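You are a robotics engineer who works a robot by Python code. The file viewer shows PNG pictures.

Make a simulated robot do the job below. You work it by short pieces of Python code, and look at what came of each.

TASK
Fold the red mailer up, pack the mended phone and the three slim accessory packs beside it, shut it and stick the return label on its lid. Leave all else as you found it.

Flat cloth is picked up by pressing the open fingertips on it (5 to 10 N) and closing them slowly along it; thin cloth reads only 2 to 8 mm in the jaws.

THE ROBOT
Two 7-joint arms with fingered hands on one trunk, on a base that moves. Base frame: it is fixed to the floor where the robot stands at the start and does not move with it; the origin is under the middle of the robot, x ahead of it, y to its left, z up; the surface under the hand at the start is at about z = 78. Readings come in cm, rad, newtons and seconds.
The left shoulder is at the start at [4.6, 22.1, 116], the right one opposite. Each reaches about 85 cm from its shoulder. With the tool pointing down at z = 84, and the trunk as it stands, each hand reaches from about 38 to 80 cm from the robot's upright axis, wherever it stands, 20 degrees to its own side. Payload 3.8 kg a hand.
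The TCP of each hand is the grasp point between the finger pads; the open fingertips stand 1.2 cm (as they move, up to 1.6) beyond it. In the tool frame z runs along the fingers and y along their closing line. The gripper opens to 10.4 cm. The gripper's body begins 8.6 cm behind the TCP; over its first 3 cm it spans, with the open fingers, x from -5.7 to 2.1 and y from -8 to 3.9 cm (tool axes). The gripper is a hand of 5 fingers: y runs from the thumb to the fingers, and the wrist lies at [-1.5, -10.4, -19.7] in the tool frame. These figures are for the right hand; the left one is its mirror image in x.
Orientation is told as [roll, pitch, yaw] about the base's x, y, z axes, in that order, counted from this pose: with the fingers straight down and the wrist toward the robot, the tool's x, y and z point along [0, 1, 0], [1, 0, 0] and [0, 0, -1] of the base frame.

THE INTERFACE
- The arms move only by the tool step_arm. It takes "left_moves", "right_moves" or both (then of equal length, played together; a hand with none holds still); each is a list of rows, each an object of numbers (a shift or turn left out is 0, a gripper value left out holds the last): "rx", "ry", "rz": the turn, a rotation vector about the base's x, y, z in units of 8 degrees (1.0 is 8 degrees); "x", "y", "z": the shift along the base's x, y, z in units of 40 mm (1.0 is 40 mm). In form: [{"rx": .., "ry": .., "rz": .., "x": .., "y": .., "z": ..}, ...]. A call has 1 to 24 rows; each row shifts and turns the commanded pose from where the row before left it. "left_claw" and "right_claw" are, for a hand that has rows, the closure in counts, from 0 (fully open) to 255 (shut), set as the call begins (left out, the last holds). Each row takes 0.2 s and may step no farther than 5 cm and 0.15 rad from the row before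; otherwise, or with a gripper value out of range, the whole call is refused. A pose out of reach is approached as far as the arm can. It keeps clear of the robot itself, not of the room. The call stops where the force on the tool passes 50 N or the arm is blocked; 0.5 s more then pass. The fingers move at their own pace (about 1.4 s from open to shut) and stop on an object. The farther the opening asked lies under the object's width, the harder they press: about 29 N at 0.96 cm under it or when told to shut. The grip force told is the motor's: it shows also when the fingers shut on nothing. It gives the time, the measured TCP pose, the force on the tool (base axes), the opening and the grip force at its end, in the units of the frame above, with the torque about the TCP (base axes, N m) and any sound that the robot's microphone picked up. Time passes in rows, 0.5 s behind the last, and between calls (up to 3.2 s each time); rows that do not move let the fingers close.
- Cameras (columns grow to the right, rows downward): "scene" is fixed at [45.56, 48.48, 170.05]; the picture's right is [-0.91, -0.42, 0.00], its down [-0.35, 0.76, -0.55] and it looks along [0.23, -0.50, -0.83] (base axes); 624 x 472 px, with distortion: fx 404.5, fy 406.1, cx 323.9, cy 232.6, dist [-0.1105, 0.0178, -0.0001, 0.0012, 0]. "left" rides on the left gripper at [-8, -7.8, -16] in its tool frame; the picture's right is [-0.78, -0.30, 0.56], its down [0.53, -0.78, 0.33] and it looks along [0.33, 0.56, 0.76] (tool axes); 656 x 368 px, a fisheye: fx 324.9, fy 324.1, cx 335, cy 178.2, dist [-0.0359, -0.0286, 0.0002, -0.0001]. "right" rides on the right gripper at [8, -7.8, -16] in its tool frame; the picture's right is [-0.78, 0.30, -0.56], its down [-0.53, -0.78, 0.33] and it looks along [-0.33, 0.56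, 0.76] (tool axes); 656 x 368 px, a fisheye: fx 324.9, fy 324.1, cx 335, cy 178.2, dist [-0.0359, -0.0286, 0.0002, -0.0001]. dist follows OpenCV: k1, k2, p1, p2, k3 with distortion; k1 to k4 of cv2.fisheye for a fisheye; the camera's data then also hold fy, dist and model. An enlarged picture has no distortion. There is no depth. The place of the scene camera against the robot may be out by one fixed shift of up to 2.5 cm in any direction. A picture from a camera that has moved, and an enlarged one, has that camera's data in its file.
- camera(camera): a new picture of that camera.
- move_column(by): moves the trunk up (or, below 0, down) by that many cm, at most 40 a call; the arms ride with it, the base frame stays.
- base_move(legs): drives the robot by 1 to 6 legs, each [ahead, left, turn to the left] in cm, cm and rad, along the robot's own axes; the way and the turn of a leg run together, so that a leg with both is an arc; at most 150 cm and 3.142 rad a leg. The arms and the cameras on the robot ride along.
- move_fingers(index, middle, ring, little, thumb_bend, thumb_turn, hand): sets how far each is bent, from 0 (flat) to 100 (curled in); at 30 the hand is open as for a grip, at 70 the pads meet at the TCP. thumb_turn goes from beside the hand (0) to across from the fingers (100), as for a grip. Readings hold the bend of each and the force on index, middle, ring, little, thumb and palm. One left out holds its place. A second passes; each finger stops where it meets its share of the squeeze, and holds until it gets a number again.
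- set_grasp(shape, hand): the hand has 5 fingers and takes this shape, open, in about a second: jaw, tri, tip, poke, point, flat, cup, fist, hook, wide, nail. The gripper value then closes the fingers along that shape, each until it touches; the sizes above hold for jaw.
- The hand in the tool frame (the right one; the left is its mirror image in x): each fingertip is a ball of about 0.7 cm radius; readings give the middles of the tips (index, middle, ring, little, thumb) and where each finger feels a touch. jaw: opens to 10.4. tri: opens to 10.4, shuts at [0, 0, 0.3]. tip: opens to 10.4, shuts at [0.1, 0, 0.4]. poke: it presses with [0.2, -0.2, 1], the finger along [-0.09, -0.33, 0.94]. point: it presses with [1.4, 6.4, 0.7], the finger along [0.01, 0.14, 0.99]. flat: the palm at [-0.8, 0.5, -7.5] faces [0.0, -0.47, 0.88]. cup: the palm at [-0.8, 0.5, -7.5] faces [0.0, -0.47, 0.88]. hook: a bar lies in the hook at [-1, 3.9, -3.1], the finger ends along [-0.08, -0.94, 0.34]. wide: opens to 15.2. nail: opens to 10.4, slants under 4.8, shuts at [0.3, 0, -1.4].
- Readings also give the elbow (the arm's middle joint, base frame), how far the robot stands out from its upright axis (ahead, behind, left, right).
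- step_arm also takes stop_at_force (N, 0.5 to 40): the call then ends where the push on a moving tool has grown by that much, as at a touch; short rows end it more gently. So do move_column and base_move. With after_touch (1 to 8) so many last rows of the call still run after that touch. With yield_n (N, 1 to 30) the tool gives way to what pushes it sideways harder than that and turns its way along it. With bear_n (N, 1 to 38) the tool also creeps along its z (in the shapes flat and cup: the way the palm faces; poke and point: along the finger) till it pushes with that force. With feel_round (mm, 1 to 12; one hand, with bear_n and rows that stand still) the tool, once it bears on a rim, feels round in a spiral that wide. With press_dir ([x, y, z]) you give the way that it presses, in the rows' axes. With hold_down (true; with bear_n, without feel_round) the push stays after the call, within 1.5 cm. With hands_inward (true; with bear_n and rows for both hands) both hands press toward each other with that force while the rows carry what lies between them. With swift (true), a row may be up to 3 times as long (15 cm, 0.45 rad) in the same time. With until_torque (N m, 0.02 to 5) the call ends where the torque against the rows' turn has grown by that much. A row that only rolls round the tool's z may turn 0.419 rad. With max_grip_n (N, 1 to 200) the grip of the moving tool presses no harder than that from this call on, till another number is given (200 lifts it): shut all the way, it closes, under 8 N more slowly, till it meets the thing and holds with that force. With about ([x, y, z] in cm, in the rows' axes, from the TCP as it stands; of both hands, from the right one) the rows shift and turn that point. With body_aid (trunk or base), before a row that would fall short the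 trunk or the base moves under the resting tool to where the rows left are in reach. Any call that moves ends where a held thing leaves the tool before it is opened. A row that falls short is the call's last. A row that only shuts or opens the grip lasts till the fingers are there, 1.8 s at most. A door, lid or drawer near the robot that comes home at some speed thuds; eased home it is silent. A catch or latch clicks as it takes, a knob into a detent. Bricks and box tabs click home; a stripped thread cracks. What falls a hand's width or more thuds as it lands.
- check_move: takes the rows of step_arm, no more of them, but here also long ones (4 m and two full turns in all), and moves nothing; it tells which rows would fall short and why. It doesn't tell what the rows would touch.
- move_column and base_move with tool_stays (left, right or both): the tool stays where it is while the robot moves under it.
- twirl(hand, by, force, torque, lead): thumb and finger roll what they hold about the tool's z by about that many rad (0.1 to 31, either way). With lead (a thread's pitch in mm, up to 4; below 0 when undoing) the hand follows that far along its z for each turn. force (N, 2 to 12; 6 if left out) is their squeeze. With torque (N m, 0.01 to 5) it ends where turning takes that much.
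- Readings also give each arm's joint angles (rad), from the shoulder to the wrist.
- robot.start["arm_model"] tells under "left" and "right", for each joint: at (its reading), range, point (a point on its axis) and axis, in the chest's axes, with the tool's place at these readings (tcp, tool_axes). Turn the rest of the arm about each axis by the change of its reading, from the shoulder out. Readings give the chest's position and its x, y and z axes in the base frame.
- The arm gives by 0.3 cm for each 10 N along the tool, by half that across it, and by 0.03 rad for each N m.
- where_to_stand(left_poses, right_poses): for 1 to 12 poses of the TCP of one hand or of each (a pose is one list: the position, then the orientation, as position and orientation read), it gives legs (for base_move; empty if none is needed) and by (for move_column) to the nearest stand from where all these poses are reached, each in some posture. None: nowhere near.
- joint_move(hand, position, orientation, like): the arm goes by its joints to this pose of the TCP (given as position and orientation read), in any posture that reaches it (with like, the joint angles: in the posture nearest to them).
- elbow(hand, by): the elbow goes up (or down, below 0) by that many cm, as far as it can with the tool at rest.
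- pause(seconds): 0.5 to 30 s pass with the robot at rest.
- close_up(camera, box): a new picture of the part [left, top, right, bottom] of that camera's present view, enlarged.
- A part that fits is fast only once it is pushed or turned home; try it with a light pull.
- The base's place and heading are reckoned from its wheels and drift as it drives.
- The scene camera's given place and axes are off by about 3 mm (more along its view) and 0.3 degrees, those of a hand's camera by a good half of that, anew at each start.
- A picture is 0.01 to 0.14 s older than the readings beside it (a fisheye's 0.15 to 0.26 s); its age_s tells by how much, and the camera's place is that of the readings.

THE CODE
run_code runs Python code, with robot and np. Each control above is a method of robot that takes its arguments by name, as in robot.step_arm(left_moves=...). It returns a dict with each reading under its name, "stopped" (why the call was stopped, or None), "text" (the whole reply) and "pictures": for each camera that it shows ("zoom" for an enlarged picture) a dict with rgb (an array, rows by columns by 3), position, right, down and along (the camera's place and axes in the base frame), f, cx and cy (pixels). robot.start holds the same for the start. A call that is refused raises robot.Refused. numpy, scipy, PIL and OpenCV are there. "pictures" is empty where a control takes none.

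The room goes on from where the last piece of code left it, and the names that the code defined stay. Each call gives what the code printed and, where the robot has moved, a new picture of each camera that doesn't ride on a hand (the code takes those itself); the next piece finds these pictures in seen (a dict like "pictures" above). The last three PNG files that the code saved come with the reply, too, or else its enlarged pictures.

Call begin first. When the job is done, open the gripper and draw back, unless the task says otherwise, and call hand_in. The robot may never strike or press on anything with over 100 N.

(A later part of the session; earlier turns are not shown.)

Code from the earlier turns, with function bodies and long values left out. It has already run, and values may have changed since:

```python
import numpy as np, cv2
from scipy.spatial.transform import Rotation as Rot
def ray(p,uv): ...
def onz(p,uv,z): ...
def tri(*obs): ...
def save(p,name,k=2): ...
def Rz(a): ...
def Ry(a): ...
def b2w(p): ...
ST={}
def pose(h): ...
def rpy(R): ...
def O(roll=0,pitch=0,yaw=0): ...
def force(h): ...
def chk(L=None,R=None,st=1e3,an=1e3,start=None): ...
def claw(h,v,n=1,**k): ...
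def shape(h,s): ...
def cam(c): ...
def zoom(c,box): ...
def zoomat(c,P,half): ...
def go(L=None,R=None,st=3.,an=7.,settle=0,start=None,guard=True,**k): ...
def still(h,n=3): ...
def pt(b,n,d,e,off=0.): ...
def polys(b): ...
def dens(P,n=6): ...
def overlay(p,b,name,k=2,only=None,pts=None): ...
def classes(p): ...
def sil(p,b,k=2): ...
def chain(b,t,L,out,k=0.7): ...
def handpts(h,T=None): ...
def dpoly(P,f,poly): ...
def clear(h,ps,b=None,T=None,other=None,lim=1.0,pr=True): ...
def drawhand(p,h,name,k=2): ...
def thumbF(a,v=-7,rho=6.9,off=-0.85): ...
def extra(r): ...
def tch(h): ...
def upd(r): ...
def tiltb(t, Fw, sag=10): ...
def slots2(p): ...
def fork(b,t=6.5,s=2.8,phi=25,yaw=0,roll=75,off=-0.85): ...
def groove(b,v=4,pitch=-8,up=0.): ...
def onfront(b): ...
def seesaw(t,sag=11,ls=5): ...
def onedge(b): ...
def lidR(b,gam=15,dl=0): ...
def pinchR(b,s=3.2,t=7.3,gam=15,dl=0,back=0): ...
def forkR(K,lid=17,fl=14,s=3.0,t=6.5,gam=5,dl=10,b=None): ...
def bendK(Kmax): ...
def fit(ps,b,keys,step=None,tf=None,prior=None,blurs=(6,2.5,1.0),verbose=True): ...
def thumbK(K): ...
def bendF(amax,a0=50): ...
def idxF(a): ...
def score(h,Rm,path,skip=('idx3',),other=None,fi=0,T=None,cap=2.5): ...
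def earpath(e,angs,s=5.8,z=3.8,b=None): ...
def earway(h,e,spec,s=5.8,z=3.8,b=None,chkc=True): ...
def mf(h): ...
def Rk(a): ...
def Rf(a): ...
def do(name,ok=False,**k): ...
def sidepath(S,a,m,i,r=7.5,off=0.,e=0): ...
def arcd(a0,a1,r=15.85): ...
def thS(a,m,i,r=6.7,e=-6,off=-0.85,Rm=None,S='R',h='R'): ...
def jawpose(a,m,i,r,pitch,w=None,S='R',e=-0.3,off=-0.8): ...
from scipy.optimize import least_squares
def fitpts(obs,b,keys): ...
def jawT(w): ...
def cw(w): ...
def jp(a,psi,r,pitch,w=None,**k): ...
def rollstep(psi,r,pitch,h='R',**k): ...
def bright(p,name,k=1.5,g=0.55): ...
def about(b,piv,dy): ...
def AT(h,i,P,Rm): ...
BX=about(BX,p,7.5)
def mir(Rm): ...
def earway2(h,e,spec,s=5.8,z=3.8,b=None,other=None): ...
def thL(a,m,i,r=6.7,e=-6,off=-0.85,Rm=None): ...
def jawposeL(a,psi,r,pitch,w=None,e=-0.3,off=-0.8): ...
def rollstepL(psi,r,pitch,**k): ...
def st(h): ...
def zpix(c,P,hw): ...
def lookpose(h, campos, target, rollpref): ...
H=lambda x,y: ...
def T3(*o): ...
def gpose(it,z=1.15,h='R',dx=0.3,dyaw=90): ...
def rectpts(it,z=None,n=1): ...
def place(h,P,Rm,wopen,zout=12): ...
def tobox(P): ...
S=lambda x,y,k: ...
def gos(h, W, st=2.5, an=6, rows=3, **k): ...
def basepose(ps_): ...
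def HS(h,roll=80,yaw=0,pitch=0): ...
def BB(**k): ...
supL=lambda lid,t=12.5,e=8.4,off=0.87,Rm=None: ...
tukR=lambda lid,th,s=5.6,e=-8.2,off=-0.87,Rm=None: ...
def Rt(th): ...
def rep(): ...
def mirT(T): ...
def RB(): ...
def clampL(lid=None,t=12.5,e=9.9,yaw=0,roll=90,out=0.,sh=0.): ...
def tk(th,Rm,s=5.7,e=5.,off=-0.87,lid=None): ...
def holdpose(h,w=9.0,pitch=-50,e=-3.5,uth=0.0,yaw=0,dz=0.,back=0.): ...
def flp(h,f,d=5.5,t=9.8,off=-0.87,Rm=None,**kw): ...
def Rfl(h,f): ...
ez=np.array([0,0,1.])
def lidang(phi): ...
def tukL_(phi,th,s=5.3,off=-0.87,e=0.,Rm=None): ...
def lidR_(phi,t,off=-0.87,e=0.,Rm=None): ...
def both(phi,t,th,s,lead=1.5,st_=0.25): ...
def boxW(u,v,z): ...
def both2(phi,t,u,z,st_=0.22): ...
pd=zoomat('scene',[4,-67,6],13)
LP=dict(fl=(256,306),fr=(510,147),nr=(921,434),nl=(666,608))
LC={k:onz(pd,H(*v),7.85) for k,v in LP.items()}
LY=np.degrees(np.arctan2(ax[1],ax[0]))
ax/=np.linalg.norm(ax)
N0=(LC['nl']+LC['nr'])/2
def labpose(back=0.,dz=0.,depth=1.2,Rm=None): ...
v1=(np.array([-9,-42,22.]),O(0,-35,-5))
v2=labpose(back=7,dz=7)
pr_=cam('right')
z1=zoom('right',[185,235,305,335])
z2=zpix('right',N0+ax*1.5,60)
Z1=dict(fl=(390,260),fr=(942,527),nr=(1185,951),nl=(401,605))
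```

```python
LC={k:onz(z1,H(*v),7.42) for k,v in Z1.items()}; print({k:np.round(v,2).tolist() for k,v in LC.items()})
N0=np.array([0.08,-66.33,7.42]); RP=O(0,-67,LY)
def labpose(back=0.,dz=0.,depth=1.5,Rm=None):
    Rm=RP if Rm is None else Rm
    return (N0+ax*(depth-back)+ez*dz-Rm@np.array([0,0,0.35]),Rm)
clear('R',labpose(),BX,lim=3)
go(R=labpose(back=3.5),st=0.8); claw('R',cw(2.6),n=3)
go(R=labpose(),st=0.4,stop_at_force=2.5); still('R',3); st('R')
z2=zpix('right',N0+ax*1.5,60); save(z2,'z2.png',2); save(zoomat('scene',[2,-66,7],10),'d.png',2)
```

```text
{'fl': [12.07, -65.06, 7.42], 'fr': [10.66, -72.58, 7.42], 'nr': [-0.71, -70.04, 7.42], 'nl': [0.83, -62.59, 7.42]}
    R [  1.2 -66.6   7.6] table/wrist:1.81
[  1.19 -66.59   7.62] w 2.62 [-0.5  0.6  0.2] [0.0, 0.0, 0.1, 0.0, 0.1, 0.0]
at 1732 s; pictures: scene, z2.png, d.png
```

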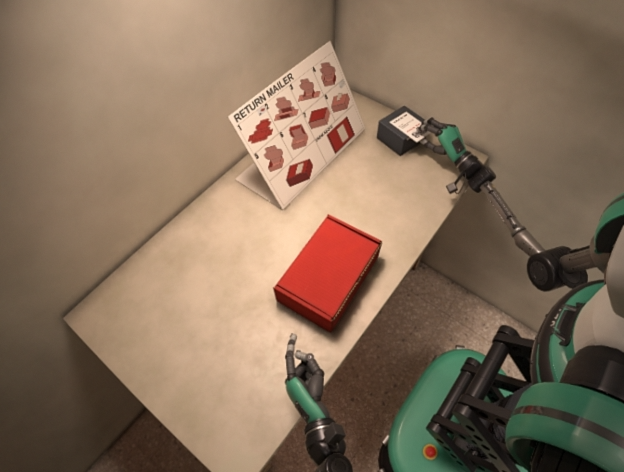

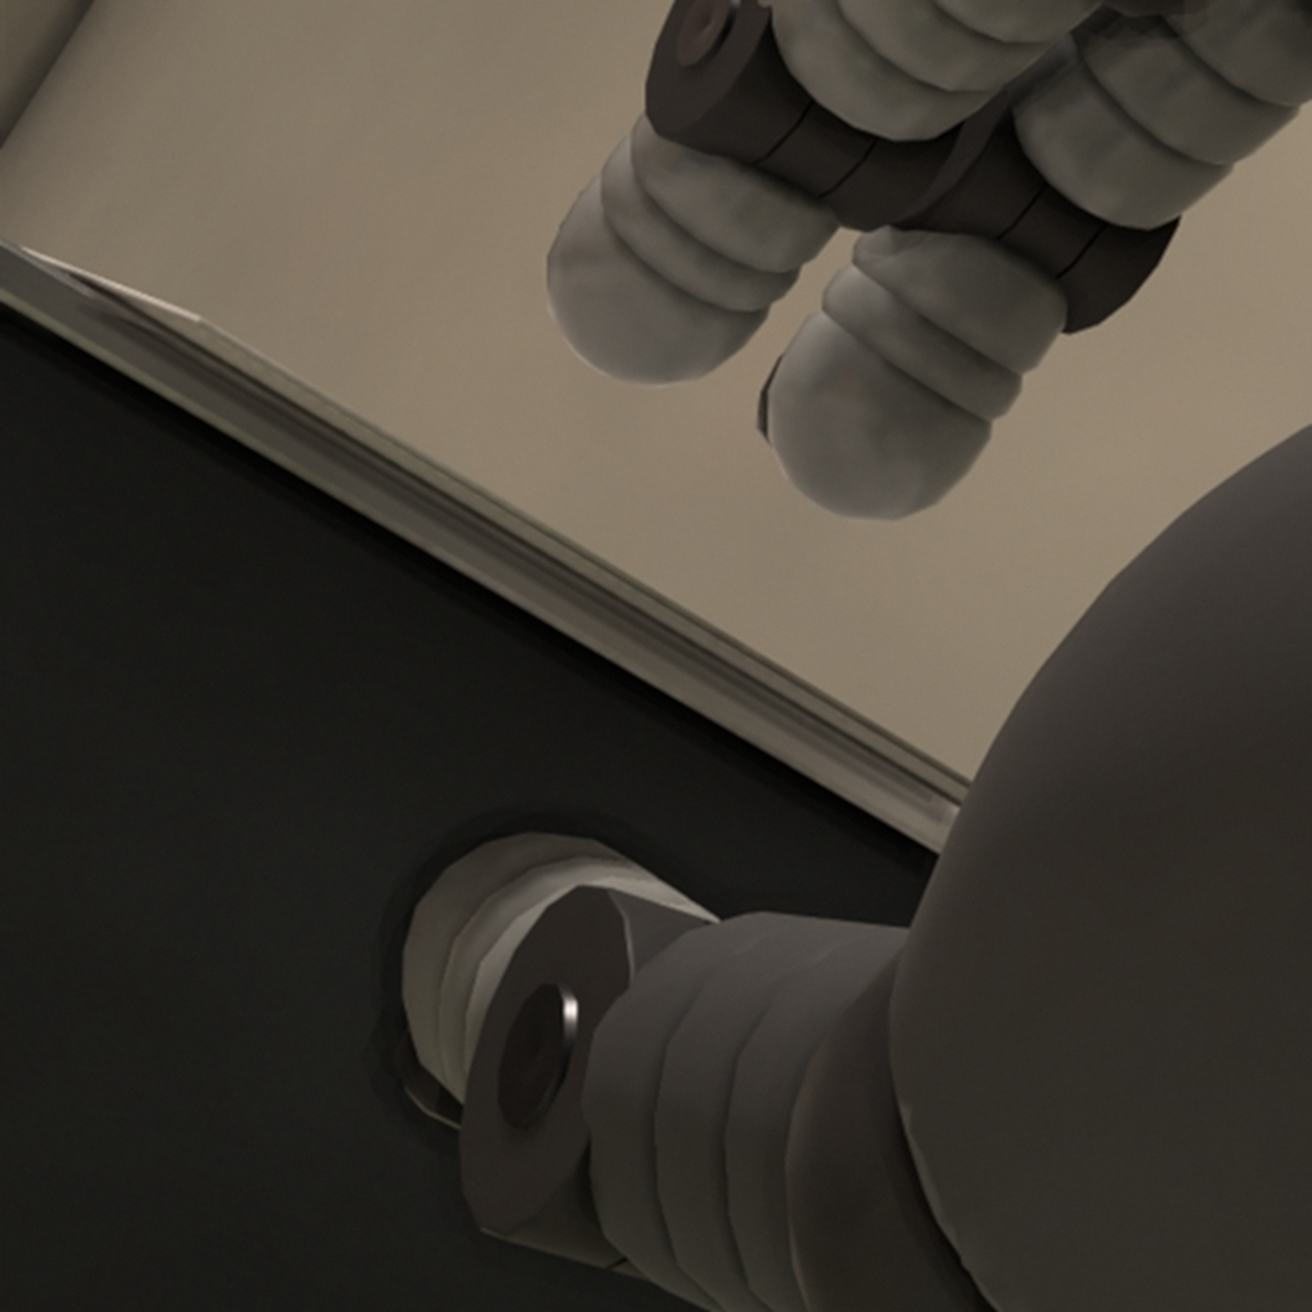

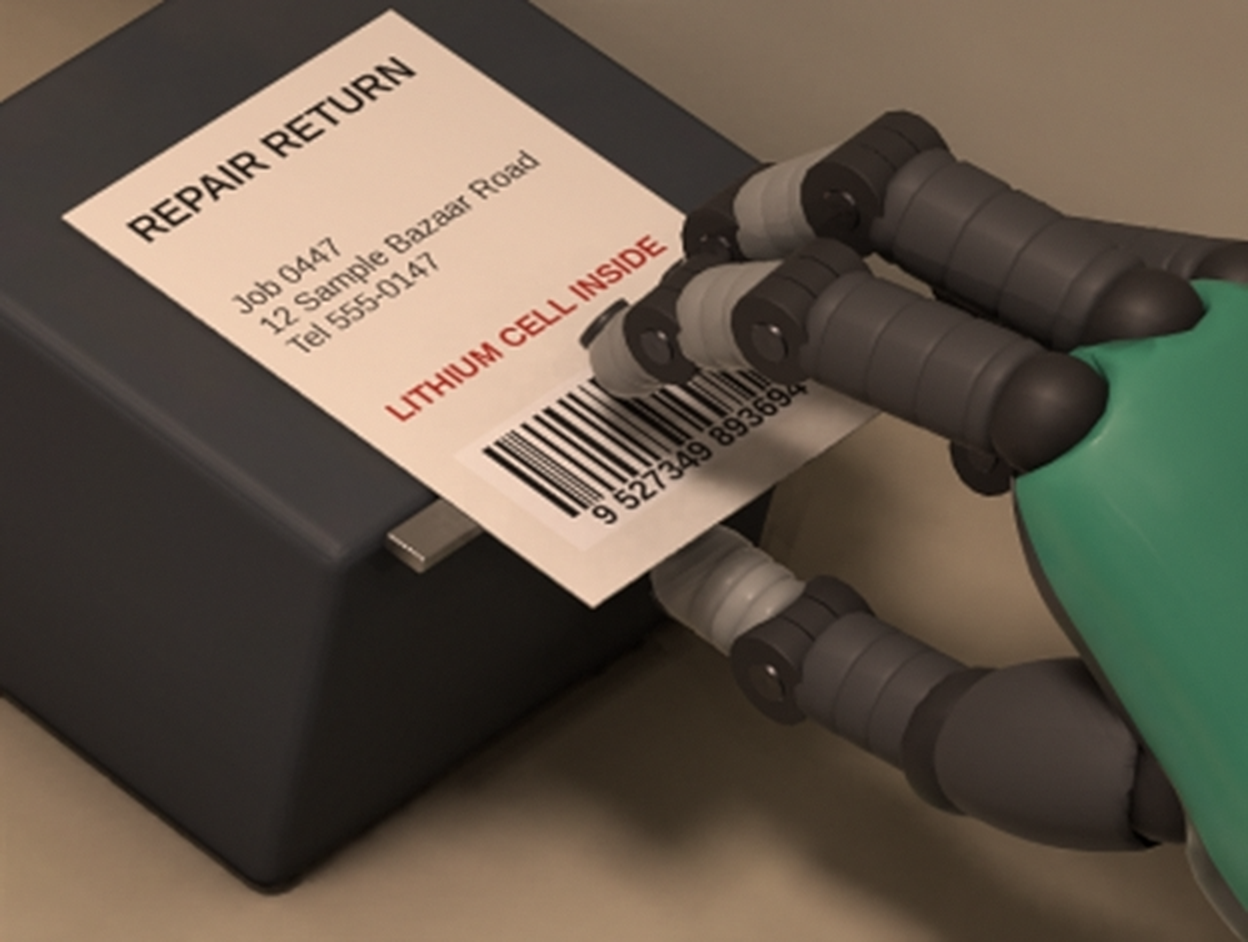

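```python
claw('R',cw(1.0),n=3,max_grip_n=6); st('R')
claw('R',255,n=6,max_grip_n=6); still('R',3); st('R'); print(ST['right_fingertips'])
z2=zpix('right',N0+ax*1.5,70); save(z2,'z2.png',1.5); save(zoomat('scene',[2,-66,7],10),'d.png',1.5)
```

```text
[  1.19 -66.58   7.62] w 1.23 [0.  0.9 0. ] [0.0, 0.0, 0.0, 0.0, 0.1, 0.0]
[  1.2  -66.55   7.67] w 0.0 [0.1 0.  2.1] [3.8, 2.4, 0.0, 0.0, 4.7, 0.1]
[[0.77, 0.6, 0.42], [-0.86, 0.66, 0.36], [-2.53, -0.47, -6.63], [-3.66, -0.62, -7.06], [-0.07, -0.68, 0.29]]
at 1736 s; pictures: scene, z2.png, d.png
```

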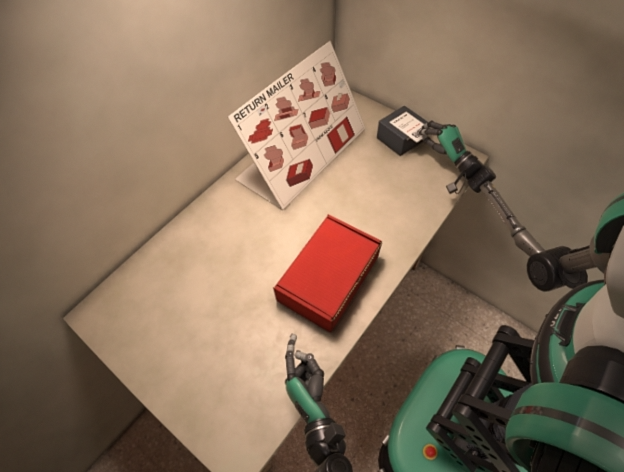

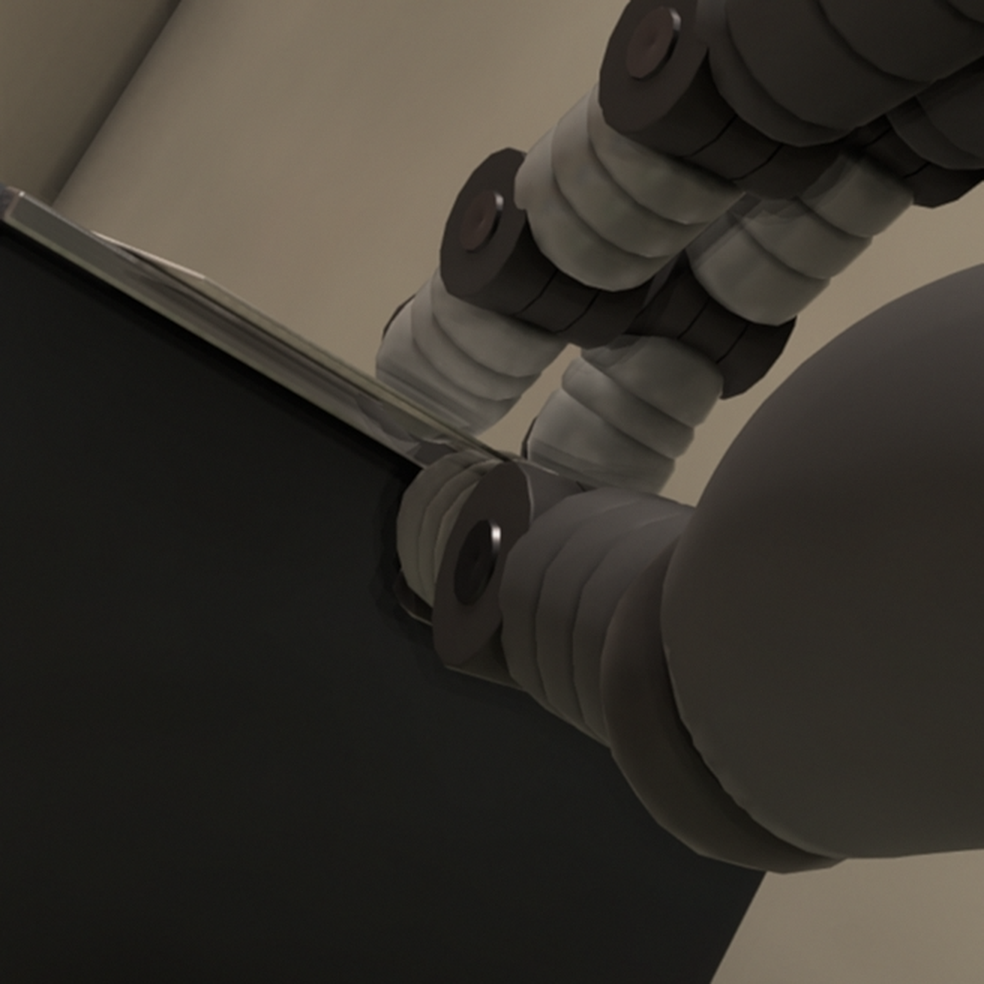

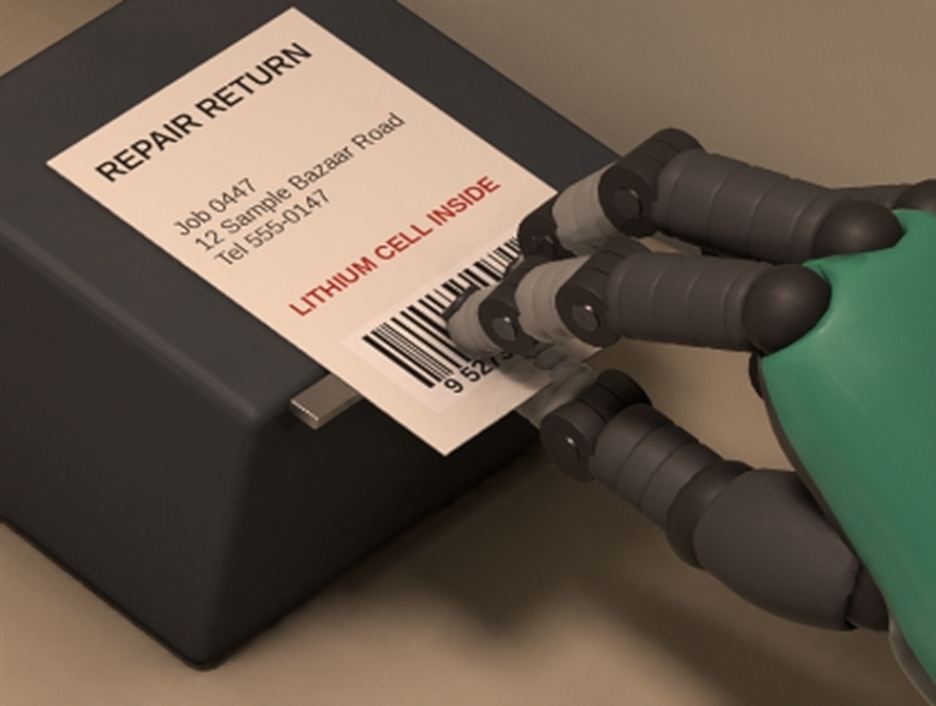

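```python
for i in range(4):
    go(R=(pose('R')[0]-ax*0.3+ez*0.12,None),st=0.1,settle=1); st('R')
z2=zpix('right',N0+ax*1.5,80); save(z2,'z2.png',1.5); save(zoomat('scene',[2,-66,7],12),'d.png',1.5)
```

```text
[  0.98 -66.63   7.73] w 0.0 [0.5 0.1 0.2] [3.0, 2.4, 0.1, 0.0, 4.9, 0.1]
[  0.93 -66.6    7.78] w 0.0 [ 3.5 -0.5 -0.9] [2.7, 2.1, 0.0, 0.0, 5.2, 0.0]
[  0.37 -66.43   7.92] w 0.0 [-0.2 -0.1  0.6] [3.4, 2.6, 0.0, 0.1, 5.5, 0.0]
[  0.16 -66.38   8.04] w 0.0 [ 0.5 -0.6  0.5] [3.3, 2.3, 0.0, 0.0, 5.1, 0.0]
at 1741 s; pictures: scene, z2.png, d.png
```

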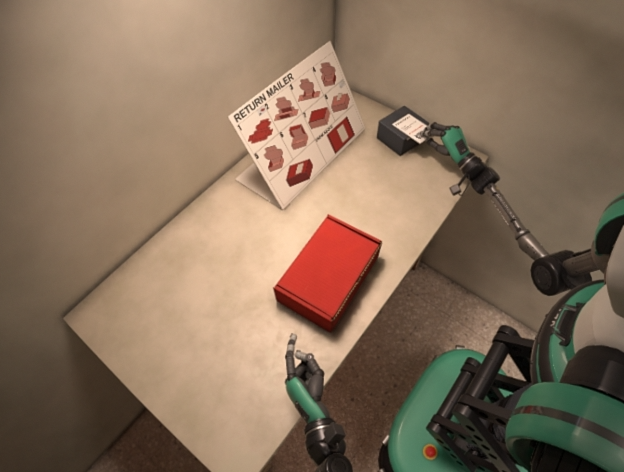

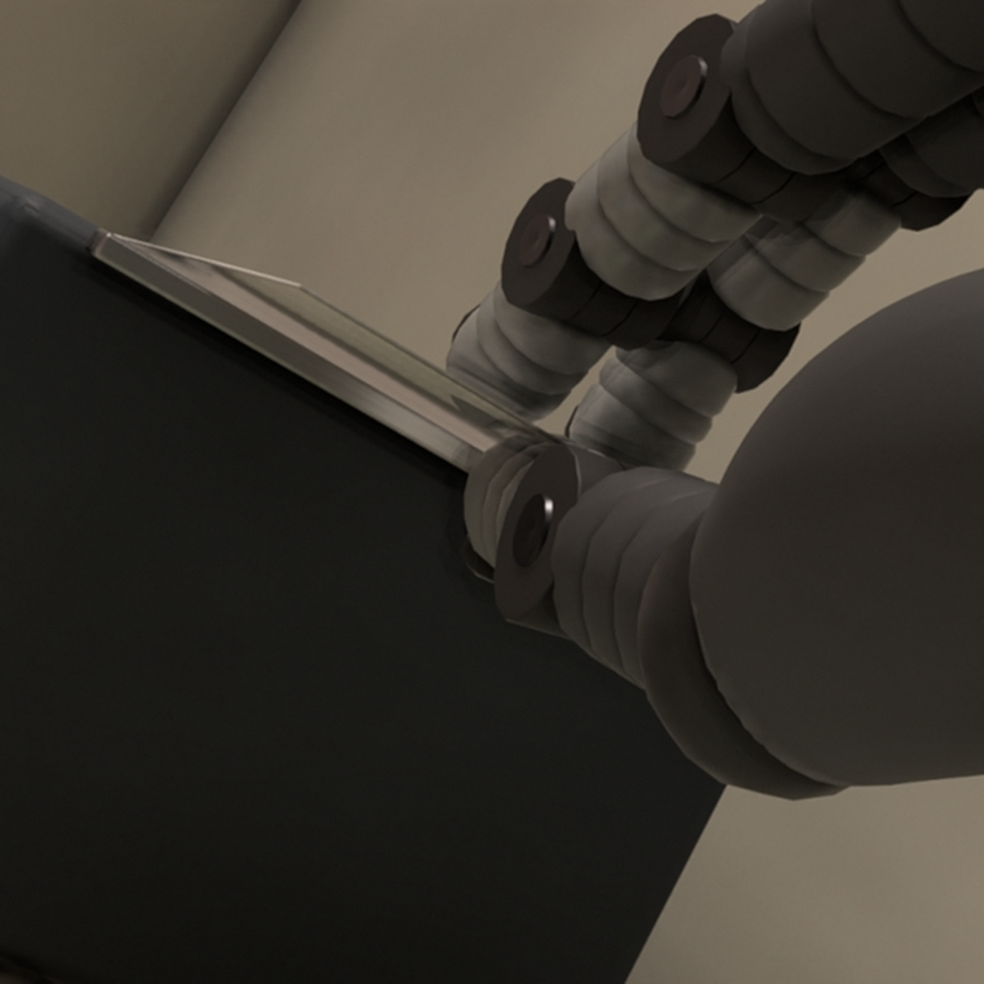

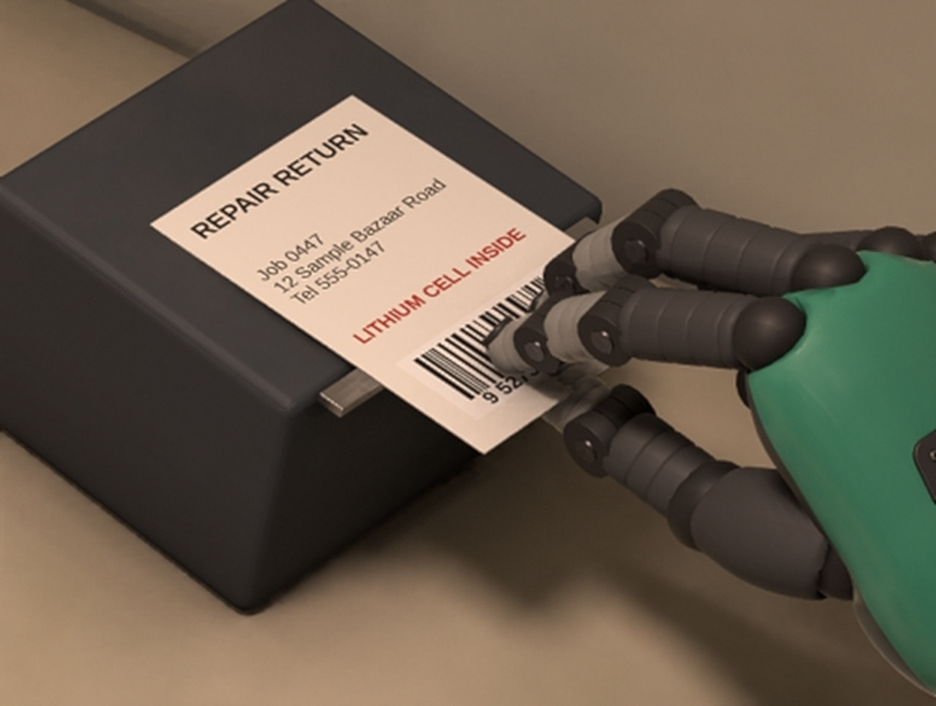

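```python
go(R=(pose('R')[0]-ax*1.0+ez*4,None),st=0.4); st('R')
go(R=(pose('R')[0]-ax*1.0+ez*6,None),st=0.6); still('R',4); st('R'); print(ST['right_fingertips'],b2w(ST['right_elbow']).round(1))
p,Rm=pose('R')
z2=zpix('right',p+Rm@np.array([0,0,3.5]),85); save(z2,'z2.png',2); pd2=zoomat('scene',p+Rm@np.array([0,0,3.5]),12); save(pd2,'d.png',2)
```

```text
[ -0.9  -66.29  12.16] w 0.0 [1.4 0.5 0.1] [2.4, 2.2, 0.1, 0.0, 4.7, 0.0]
[ -1.73 -65.93  18.02] w 0.04 [ 0.4 -0.8 -0.3] [2.5, 2.1, 0.0, 0.1, 4.6, 0.0]
[[0.97, 0.47, 0.36], [-0.83, 0.61, 0.39], [-2.48, -0.43, -6.67], [-3.71, -0.53, -7.01], [-0.04, -0.56, 0.22]] [-55.  -52.3  11.2]
at 1747 s; pictures: scene, z2.png, d.png
```

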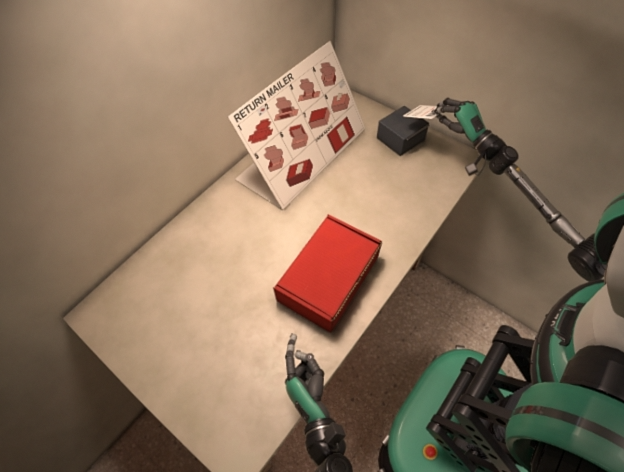

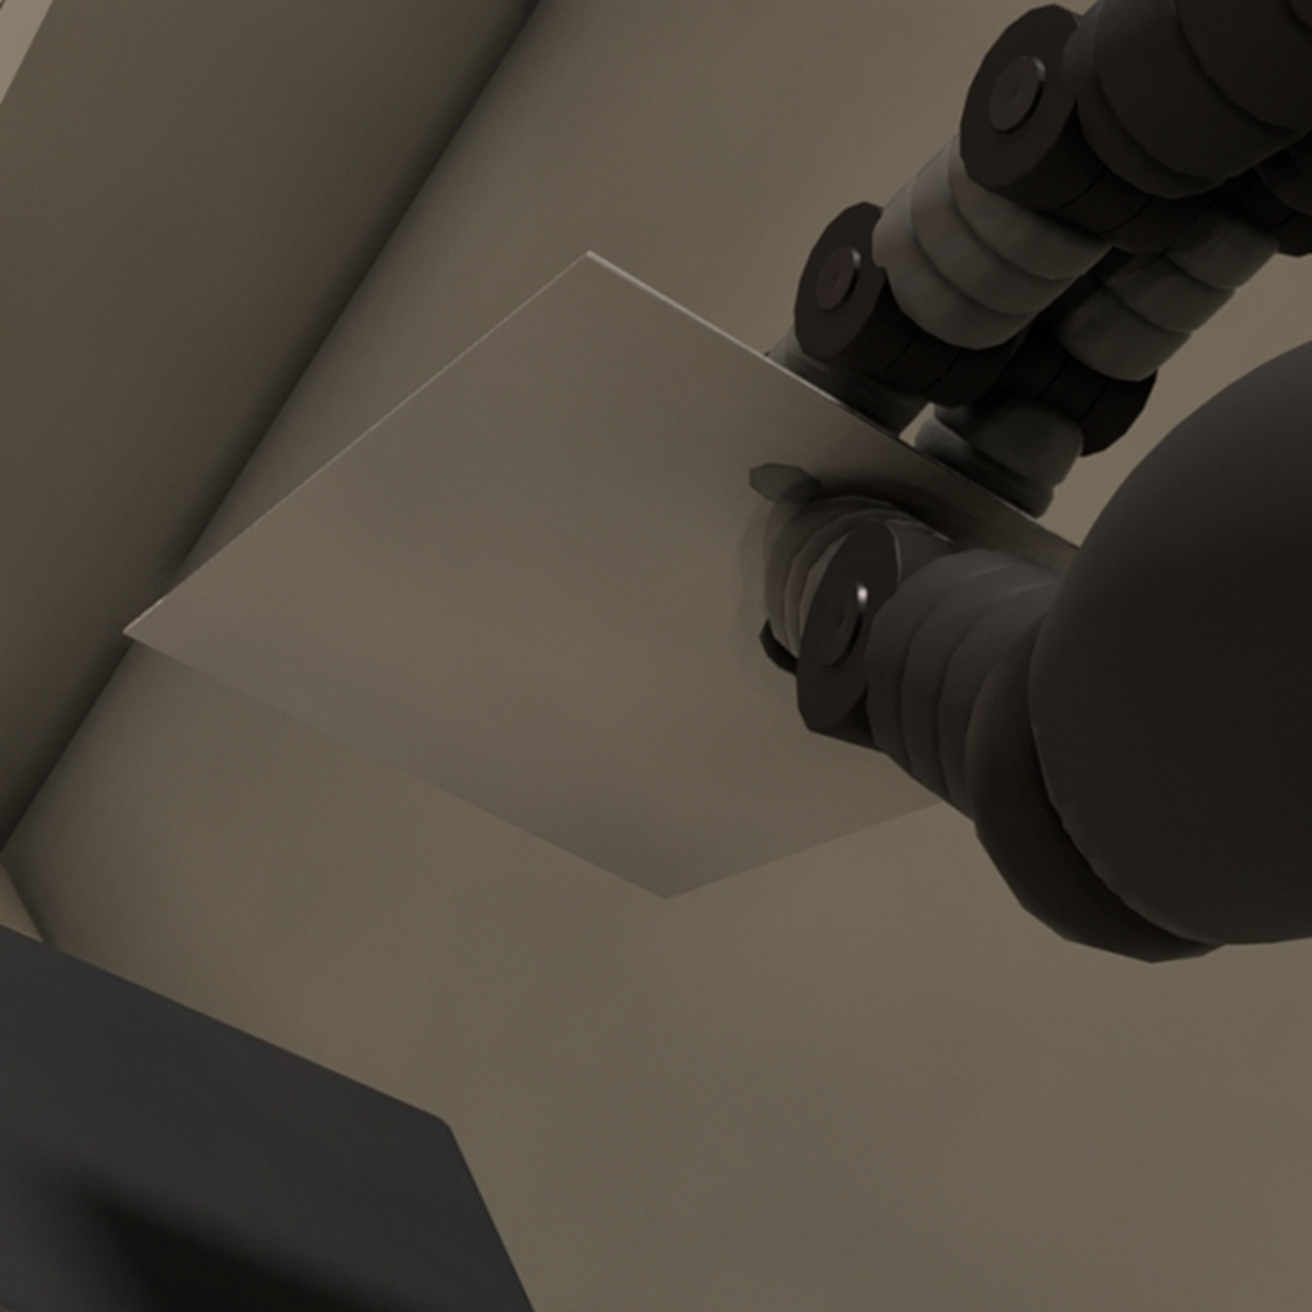

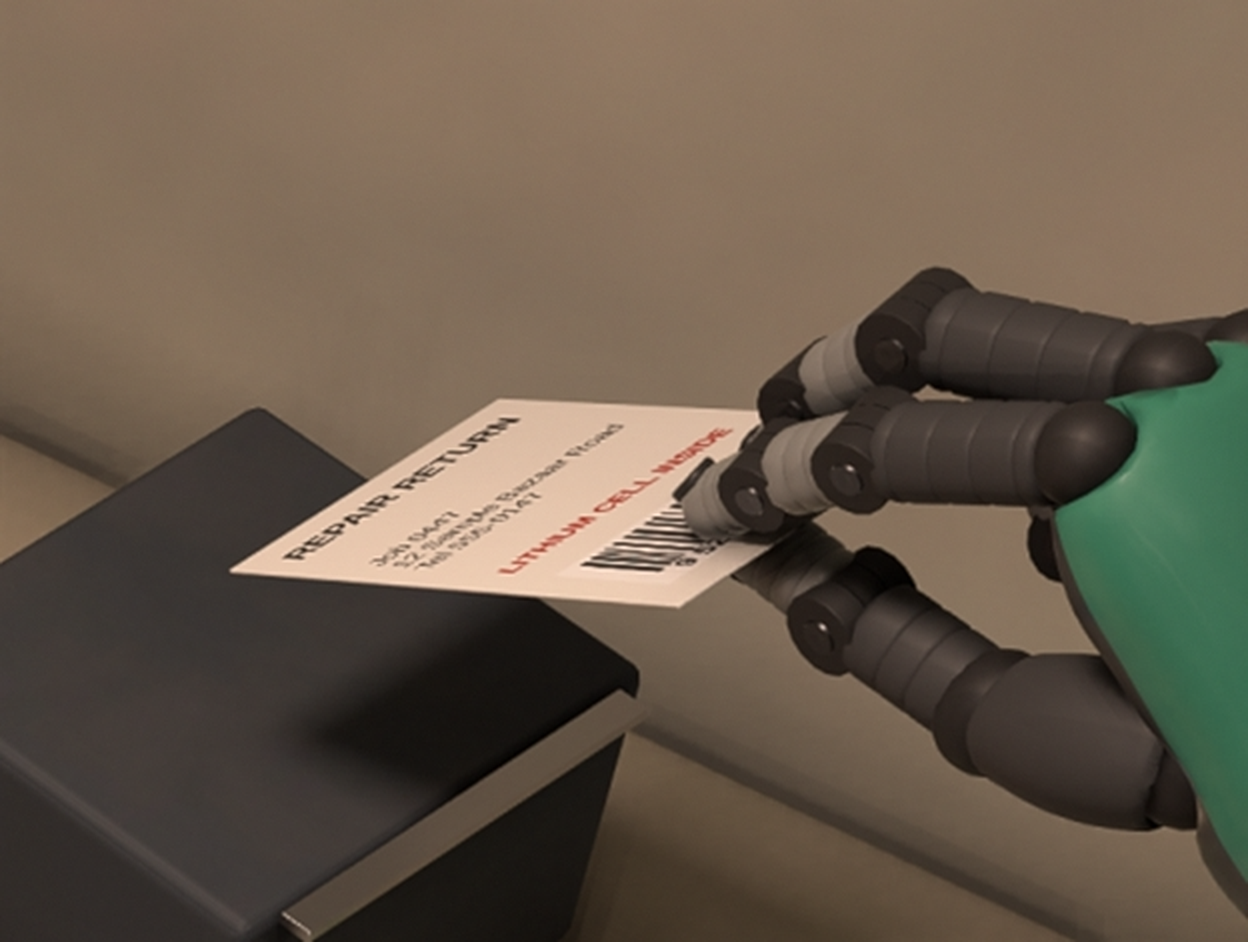

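```python
LW,LL=7.62,11.45
LM=dict(nl=np.array([0,LW/2,0]),nr=np.array([0,-LW/2,0]),fl=np.array([LL,LW/2,0]),fr=np.array([LL,-LW/2,0]))
def labfit(obs,x0):
    def res(x):
        Rl=Rot.from_rotvec(x[3:]).as_matrix(); o=[]
        for p_,k,uv,w in obs:
            P=x[:3]+Rl@LM[k]; d=ray(p_,uv); d=d[1] if isinstance(d,tuple) else d; d=d/np.linalg.norm(d)
            o+=list(w*np.cross(d,P-p_['position']))
        return o
    s=least_squares(res,x0); return s.x[:3],Rot.from_rotvec(s.x[3:]).as_matrix(),np.abs(s.fun).max()
p,Rm=pose('R')
obs=[(z2,'nl',H(589,252),1),(z2,'fl',H(123,632),1),(z2,'fr',H(666,898),1),(pd2,'fl',H(229,571),.5),(pd2,'fr',H(499,399),.5),(pd2,'nl',H(680,606),.5)]
lo,lR,e=labfit(obs,np.r_[p,Rot.from_matrix(Rz(LY)@Ry(28)).as_rotvec()])
print(lo,Rot.from_matrix(lR).as_euler('xyz',degrees=True),e)
LT=(Rm.T@(lo-p),Rm.T@lR); print(np.round(LT[0],2),np.round(LT[1],3))
pz=zoomat('scene',[BX['u'],BX['v'],6],18); pl=cam('left')
b=fit([pz,pl],BX,['u','v','yaw']); overlay(pz,b,'ov.png',k=2)
```

```text
[ -2.93 -65.64  18.59] [ -0.76  29.93 -13.6 ] 0.065413657069886
[ 0.01  0.04 -1.35] [[-0.01  1.    0.01]
 [-0.12 -0.01  0.99]
 [ 0.99  0.01  0.12]]
fit 30.7 {'u': -3.2, 'v': -13.74, 'yaw': 6.04}
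at 1747 s; pictures: ov.png
```

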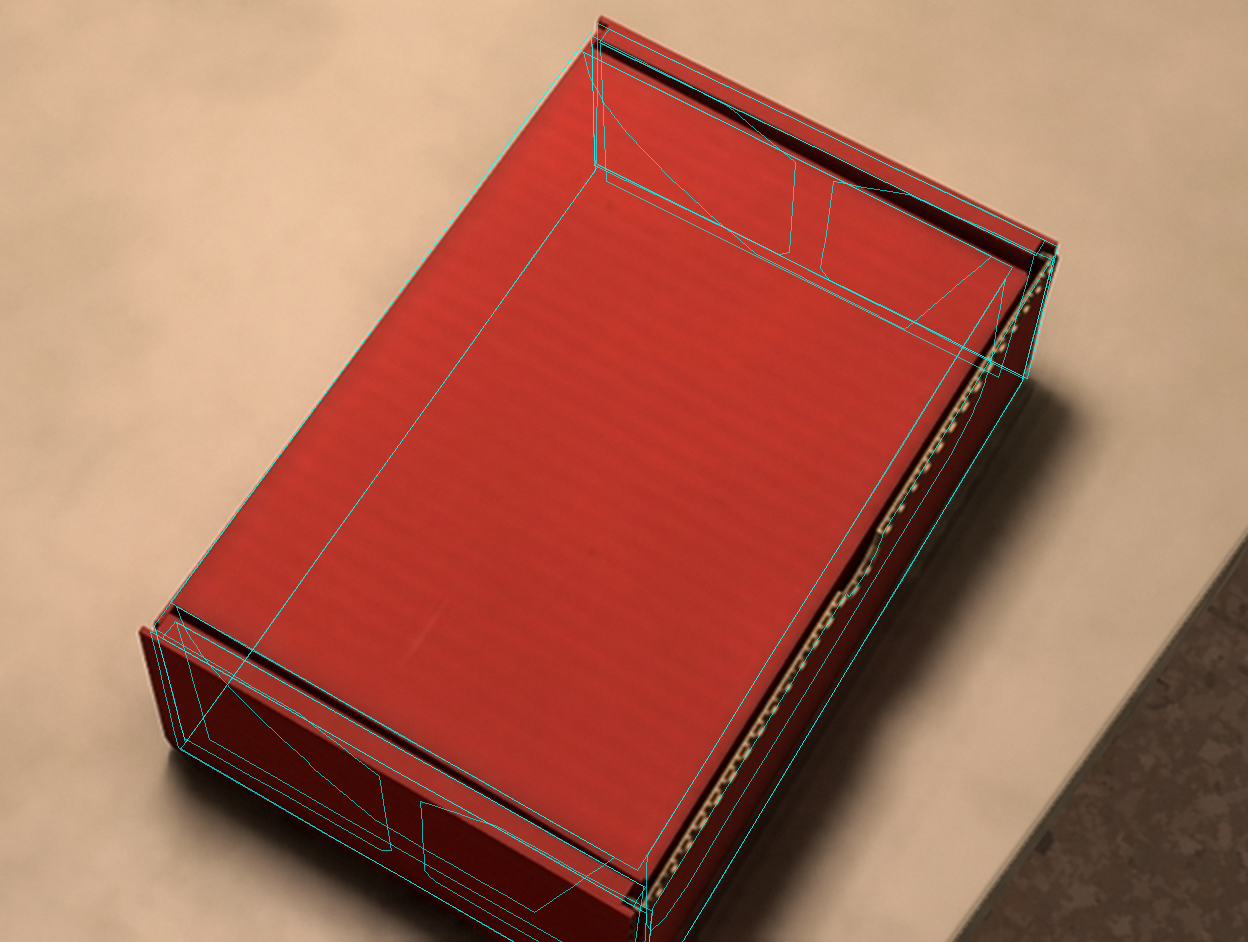

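```python
BX.update(b); ub=RB()@np.array([1.,0,0]); vb=RB()@np.array([0,1.,0])
FAR=boxW(5.73,-2.0,7.88)
def labW(al,dz=0.):
    Rl=RB()@Ry(al); return FAR+ez*dz-Rl@np.array([LL,0,0]),Rl
def layR(al,dz=0.,free=None):
    o,Rl=labW(al,dz); pin=o+Rl@np.array([1.7,0,0])
    Rh=RB()@Ry(al if free is None else free)@LT[1].T
    pin_t=LT[0]+LT[1]@np.array([1.7,0,0])
    return (pin-Rh@pin_t,Rh)
print(np.round(Rot.from_matrix(Ry(20)).apply([1,0,0]),2))
for al,fr in [(20,20),(17,20),(14,22),(12,24),(10,26),(10,28)]:
    q=layR(al,0,fr); print(al,fr,np.round(rpy(q[1]),1),end=''); clear('R',q,BX,lim=2.5)
c1=(np.array([-5,-48,20.]),RB()@Ry(28)@LT[1].T); c2=layR(22,5)
print(chk(R=[c1,c2,layR(20,0),layR(10,0,26),(layR(10,0,26)[0]-ub*4,layR(10,0,26)[1])])[:400])
for ro,pi,ya in [(-30,0,-40),(-40,0,-20),(-20,0,-60),(-35,-10,-45)]:
    Rm_=RB()@O(ro,pi,ya); q=AT('L',0,boxW(4.6,-2,8.85),Rm_); print(ro,pi,ya,end=''); clear('L',q,BX,other=layR(12,0,24),lim=4); print('      ',chk(L=[(q[0]+ez*10+vb*12,q[1]),q])[:80])
```

```text
[ 0.94  0.   -0.34]
20 20 [  2.7 -76.8   3.7]    R [ -6.7 -16.1  11.4] F/th1:1.87 F/th2:2.13 lid/th2:2.36 tuck/th2:2.41 lid/th3:2.48
17 20 [  2.7 -76.8   3.7]    R [ -6.9 -16.1  11. ] F/th1:1.47 F/th2:1.65 lid/th2:1.88 tuck/th2:1.92 lid/th3:2 lid/th1:2.19 tuck/th1:2.19 tuck/th3:2.27 F/th3:2.44
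14 22 [  2.4 -74.8   4. ]    R [ -7.  -16.1  10.5] F/th1:1.27 F/th2:1.3 lid/th2:1.48 lid/th3:1.52 tuck/th2:1.55 tuck/th3:1.84 F/th3:2.03 lid/th1:2.04 tuck/th1:2.04
12 24 [  2.2 -72.8   4.3]    R [ -7.  -16.2  10.2] F/th2:1.1 F/th1:1.19 lid/th3:1.19 lid/th2:1.23 tuck/th2:1.31 tuck/th3:1.58 F/th3:1.78 lid/th1:1.98 tuck/th1:1.98
10 26 [  2.  -70.9   4.4]    R [ -7.1 -16.2   9.8] lid/th3:0.87 F/th2:0.9 lid/th2:0.98 tuck/th2:1.07 F/th1:1.1 tuck/th3:1.32 F/th3:1.55 lid/idx3:1.82 lid/mid3:1.92
10 28 [  1.8 -68.9   4.6]    R [ -7.1 -16.2   9.8] lid/th3:0.88 F/th2:1.04 lid/th2:1.07 tuck/th2:1.17 F/th1:1.26 tuck/th3:1.4 F/th3:1.61 lid/idx3:1.81 lid/mid3:1.91
every row is in reach | right fingertips at the last pose, as now bent (base frame): [[56.7, 4.9, 88.2], [56.5, 3.2, 88.3], [49.5, 2.2, 89.6], [48.9, 1.0, 89.6], [56.0, 4.0, 87.2]]
-30 0 -40    L [ -2.9 -10.7   8.1] lid/idx3:0.34 lid/ring1:1.46 lid/ring2:1.53 lid/mid1:1.71 lid/idx2:1.78 lid/mid2:1.78 lid/lit1:2.07 lid/lit2:2.14 lid/ring3:2.17
       every row is in reach | left fingertips at the last pose, as now bent (base fram
-40 0 -20    L [ -4.2 -12.7   7.9] lid/idx3:0.34 lid/ring1:0.55 lid/ring2:0.62 lid/lit1:0.86 lid/lit2:0.93 lid/mid1:1.08 lid/lit3:1.12 lid/mid2:1.15 lid/ring3:1.22
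       every row is in reach | left fingertips at the last pose, as now bent (base fram
-20 0 -60    L [-1.  -9.4  8.3] lid/idx3:0.34 lid/idx2:1.95 lid/mid1:2.3 lid/ring1:2.33 lid/mid2:2.37 lid/ring2:2.4 K/ring1:2.49 K/ring2:2.56 K/idx3:2.69
       every row is in reach | left fingertips at the last pose, as now bent (base fram
-35 -10 -45    L [ -2.4 -10.6   6.9] lid/ring1:0.23 lid/ring2:0.3 lid/idx3:0.34 lid/ring3:0.45 lid/lit2:0.49 lid/lit3:0.54 lid/lit1:0.66 lid/mid1:0.69 lid/mid2:0.76
       every row is in reach | left fingertips at the last pose, as now bent (base fram
at 1747 s; pictures: scene
```

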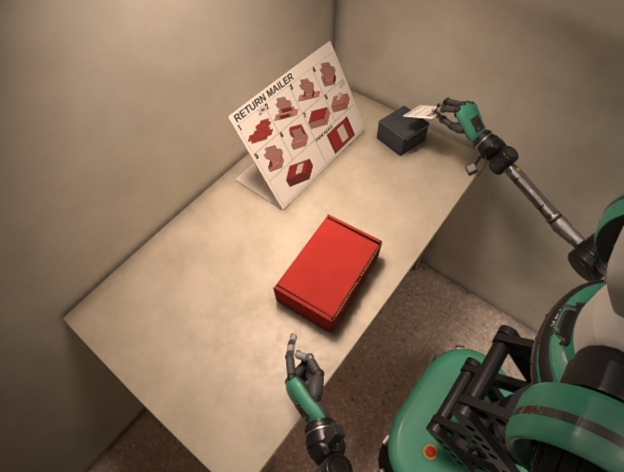

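```python
c2=layR(18,4)
gos('R',[c1],st=1.8,an=4); print(b2w(ST['right_elbow']).round(1),ST['right_joint angles'])
gos('R',[(c2[0]+ez*2,c2[1]),c2],st=1.6,an=4); still('R',4); st('R'); print(b2w(ST['right_elbow']).round(1),ST['right_joint angles'])
def labpts():
    p,Rm=pose('R'); o=p+Rm@LT[0]; Rl=Rm@LT[1]; return [o+Rl@LM[k] for k in ('nl','fl','fr','nr')]
print(np.round([tobox(x) for x in labpts()],2).tolist())
pz=zoomat('scene',boxW(0,-2,9),14); overlay(pz,BX,'ov.png',k=2,only=['lid'],pts=labpts())
pr_=cam('right'); overlay(pr_,BX,'r.png',k=2,only=['lid'],pts=labpts()); pl=cam('left'); overlay(pl,BX,'l.png',k=2,only=['lid'],pts=labpts())
```

```text
[-59.6 -51.8  11. ] [-0.124, 0.394, 0.164, 2.068, -0.965, 0.061, 1.433]
[ -6.68 -16.4   15.04] w 0.0 [ 1.1  0.7 -0.9] [2.4, 2.2, 0.0, 0.0, 4.7, 0.1]
[-55.1 -38.7   9. ] [0.054, 0.0, -0.606, 1.723, 0.817, 0.59, -0.99]
[[-5.04, 1.54, 15.32], [5.84, 1.45, 11.77], [5.8, -6.17, 11.82], [-5.09, -6.08, 15.37]]
at 1763 s; pictures: scene, ov.png, r.png, l.png
```

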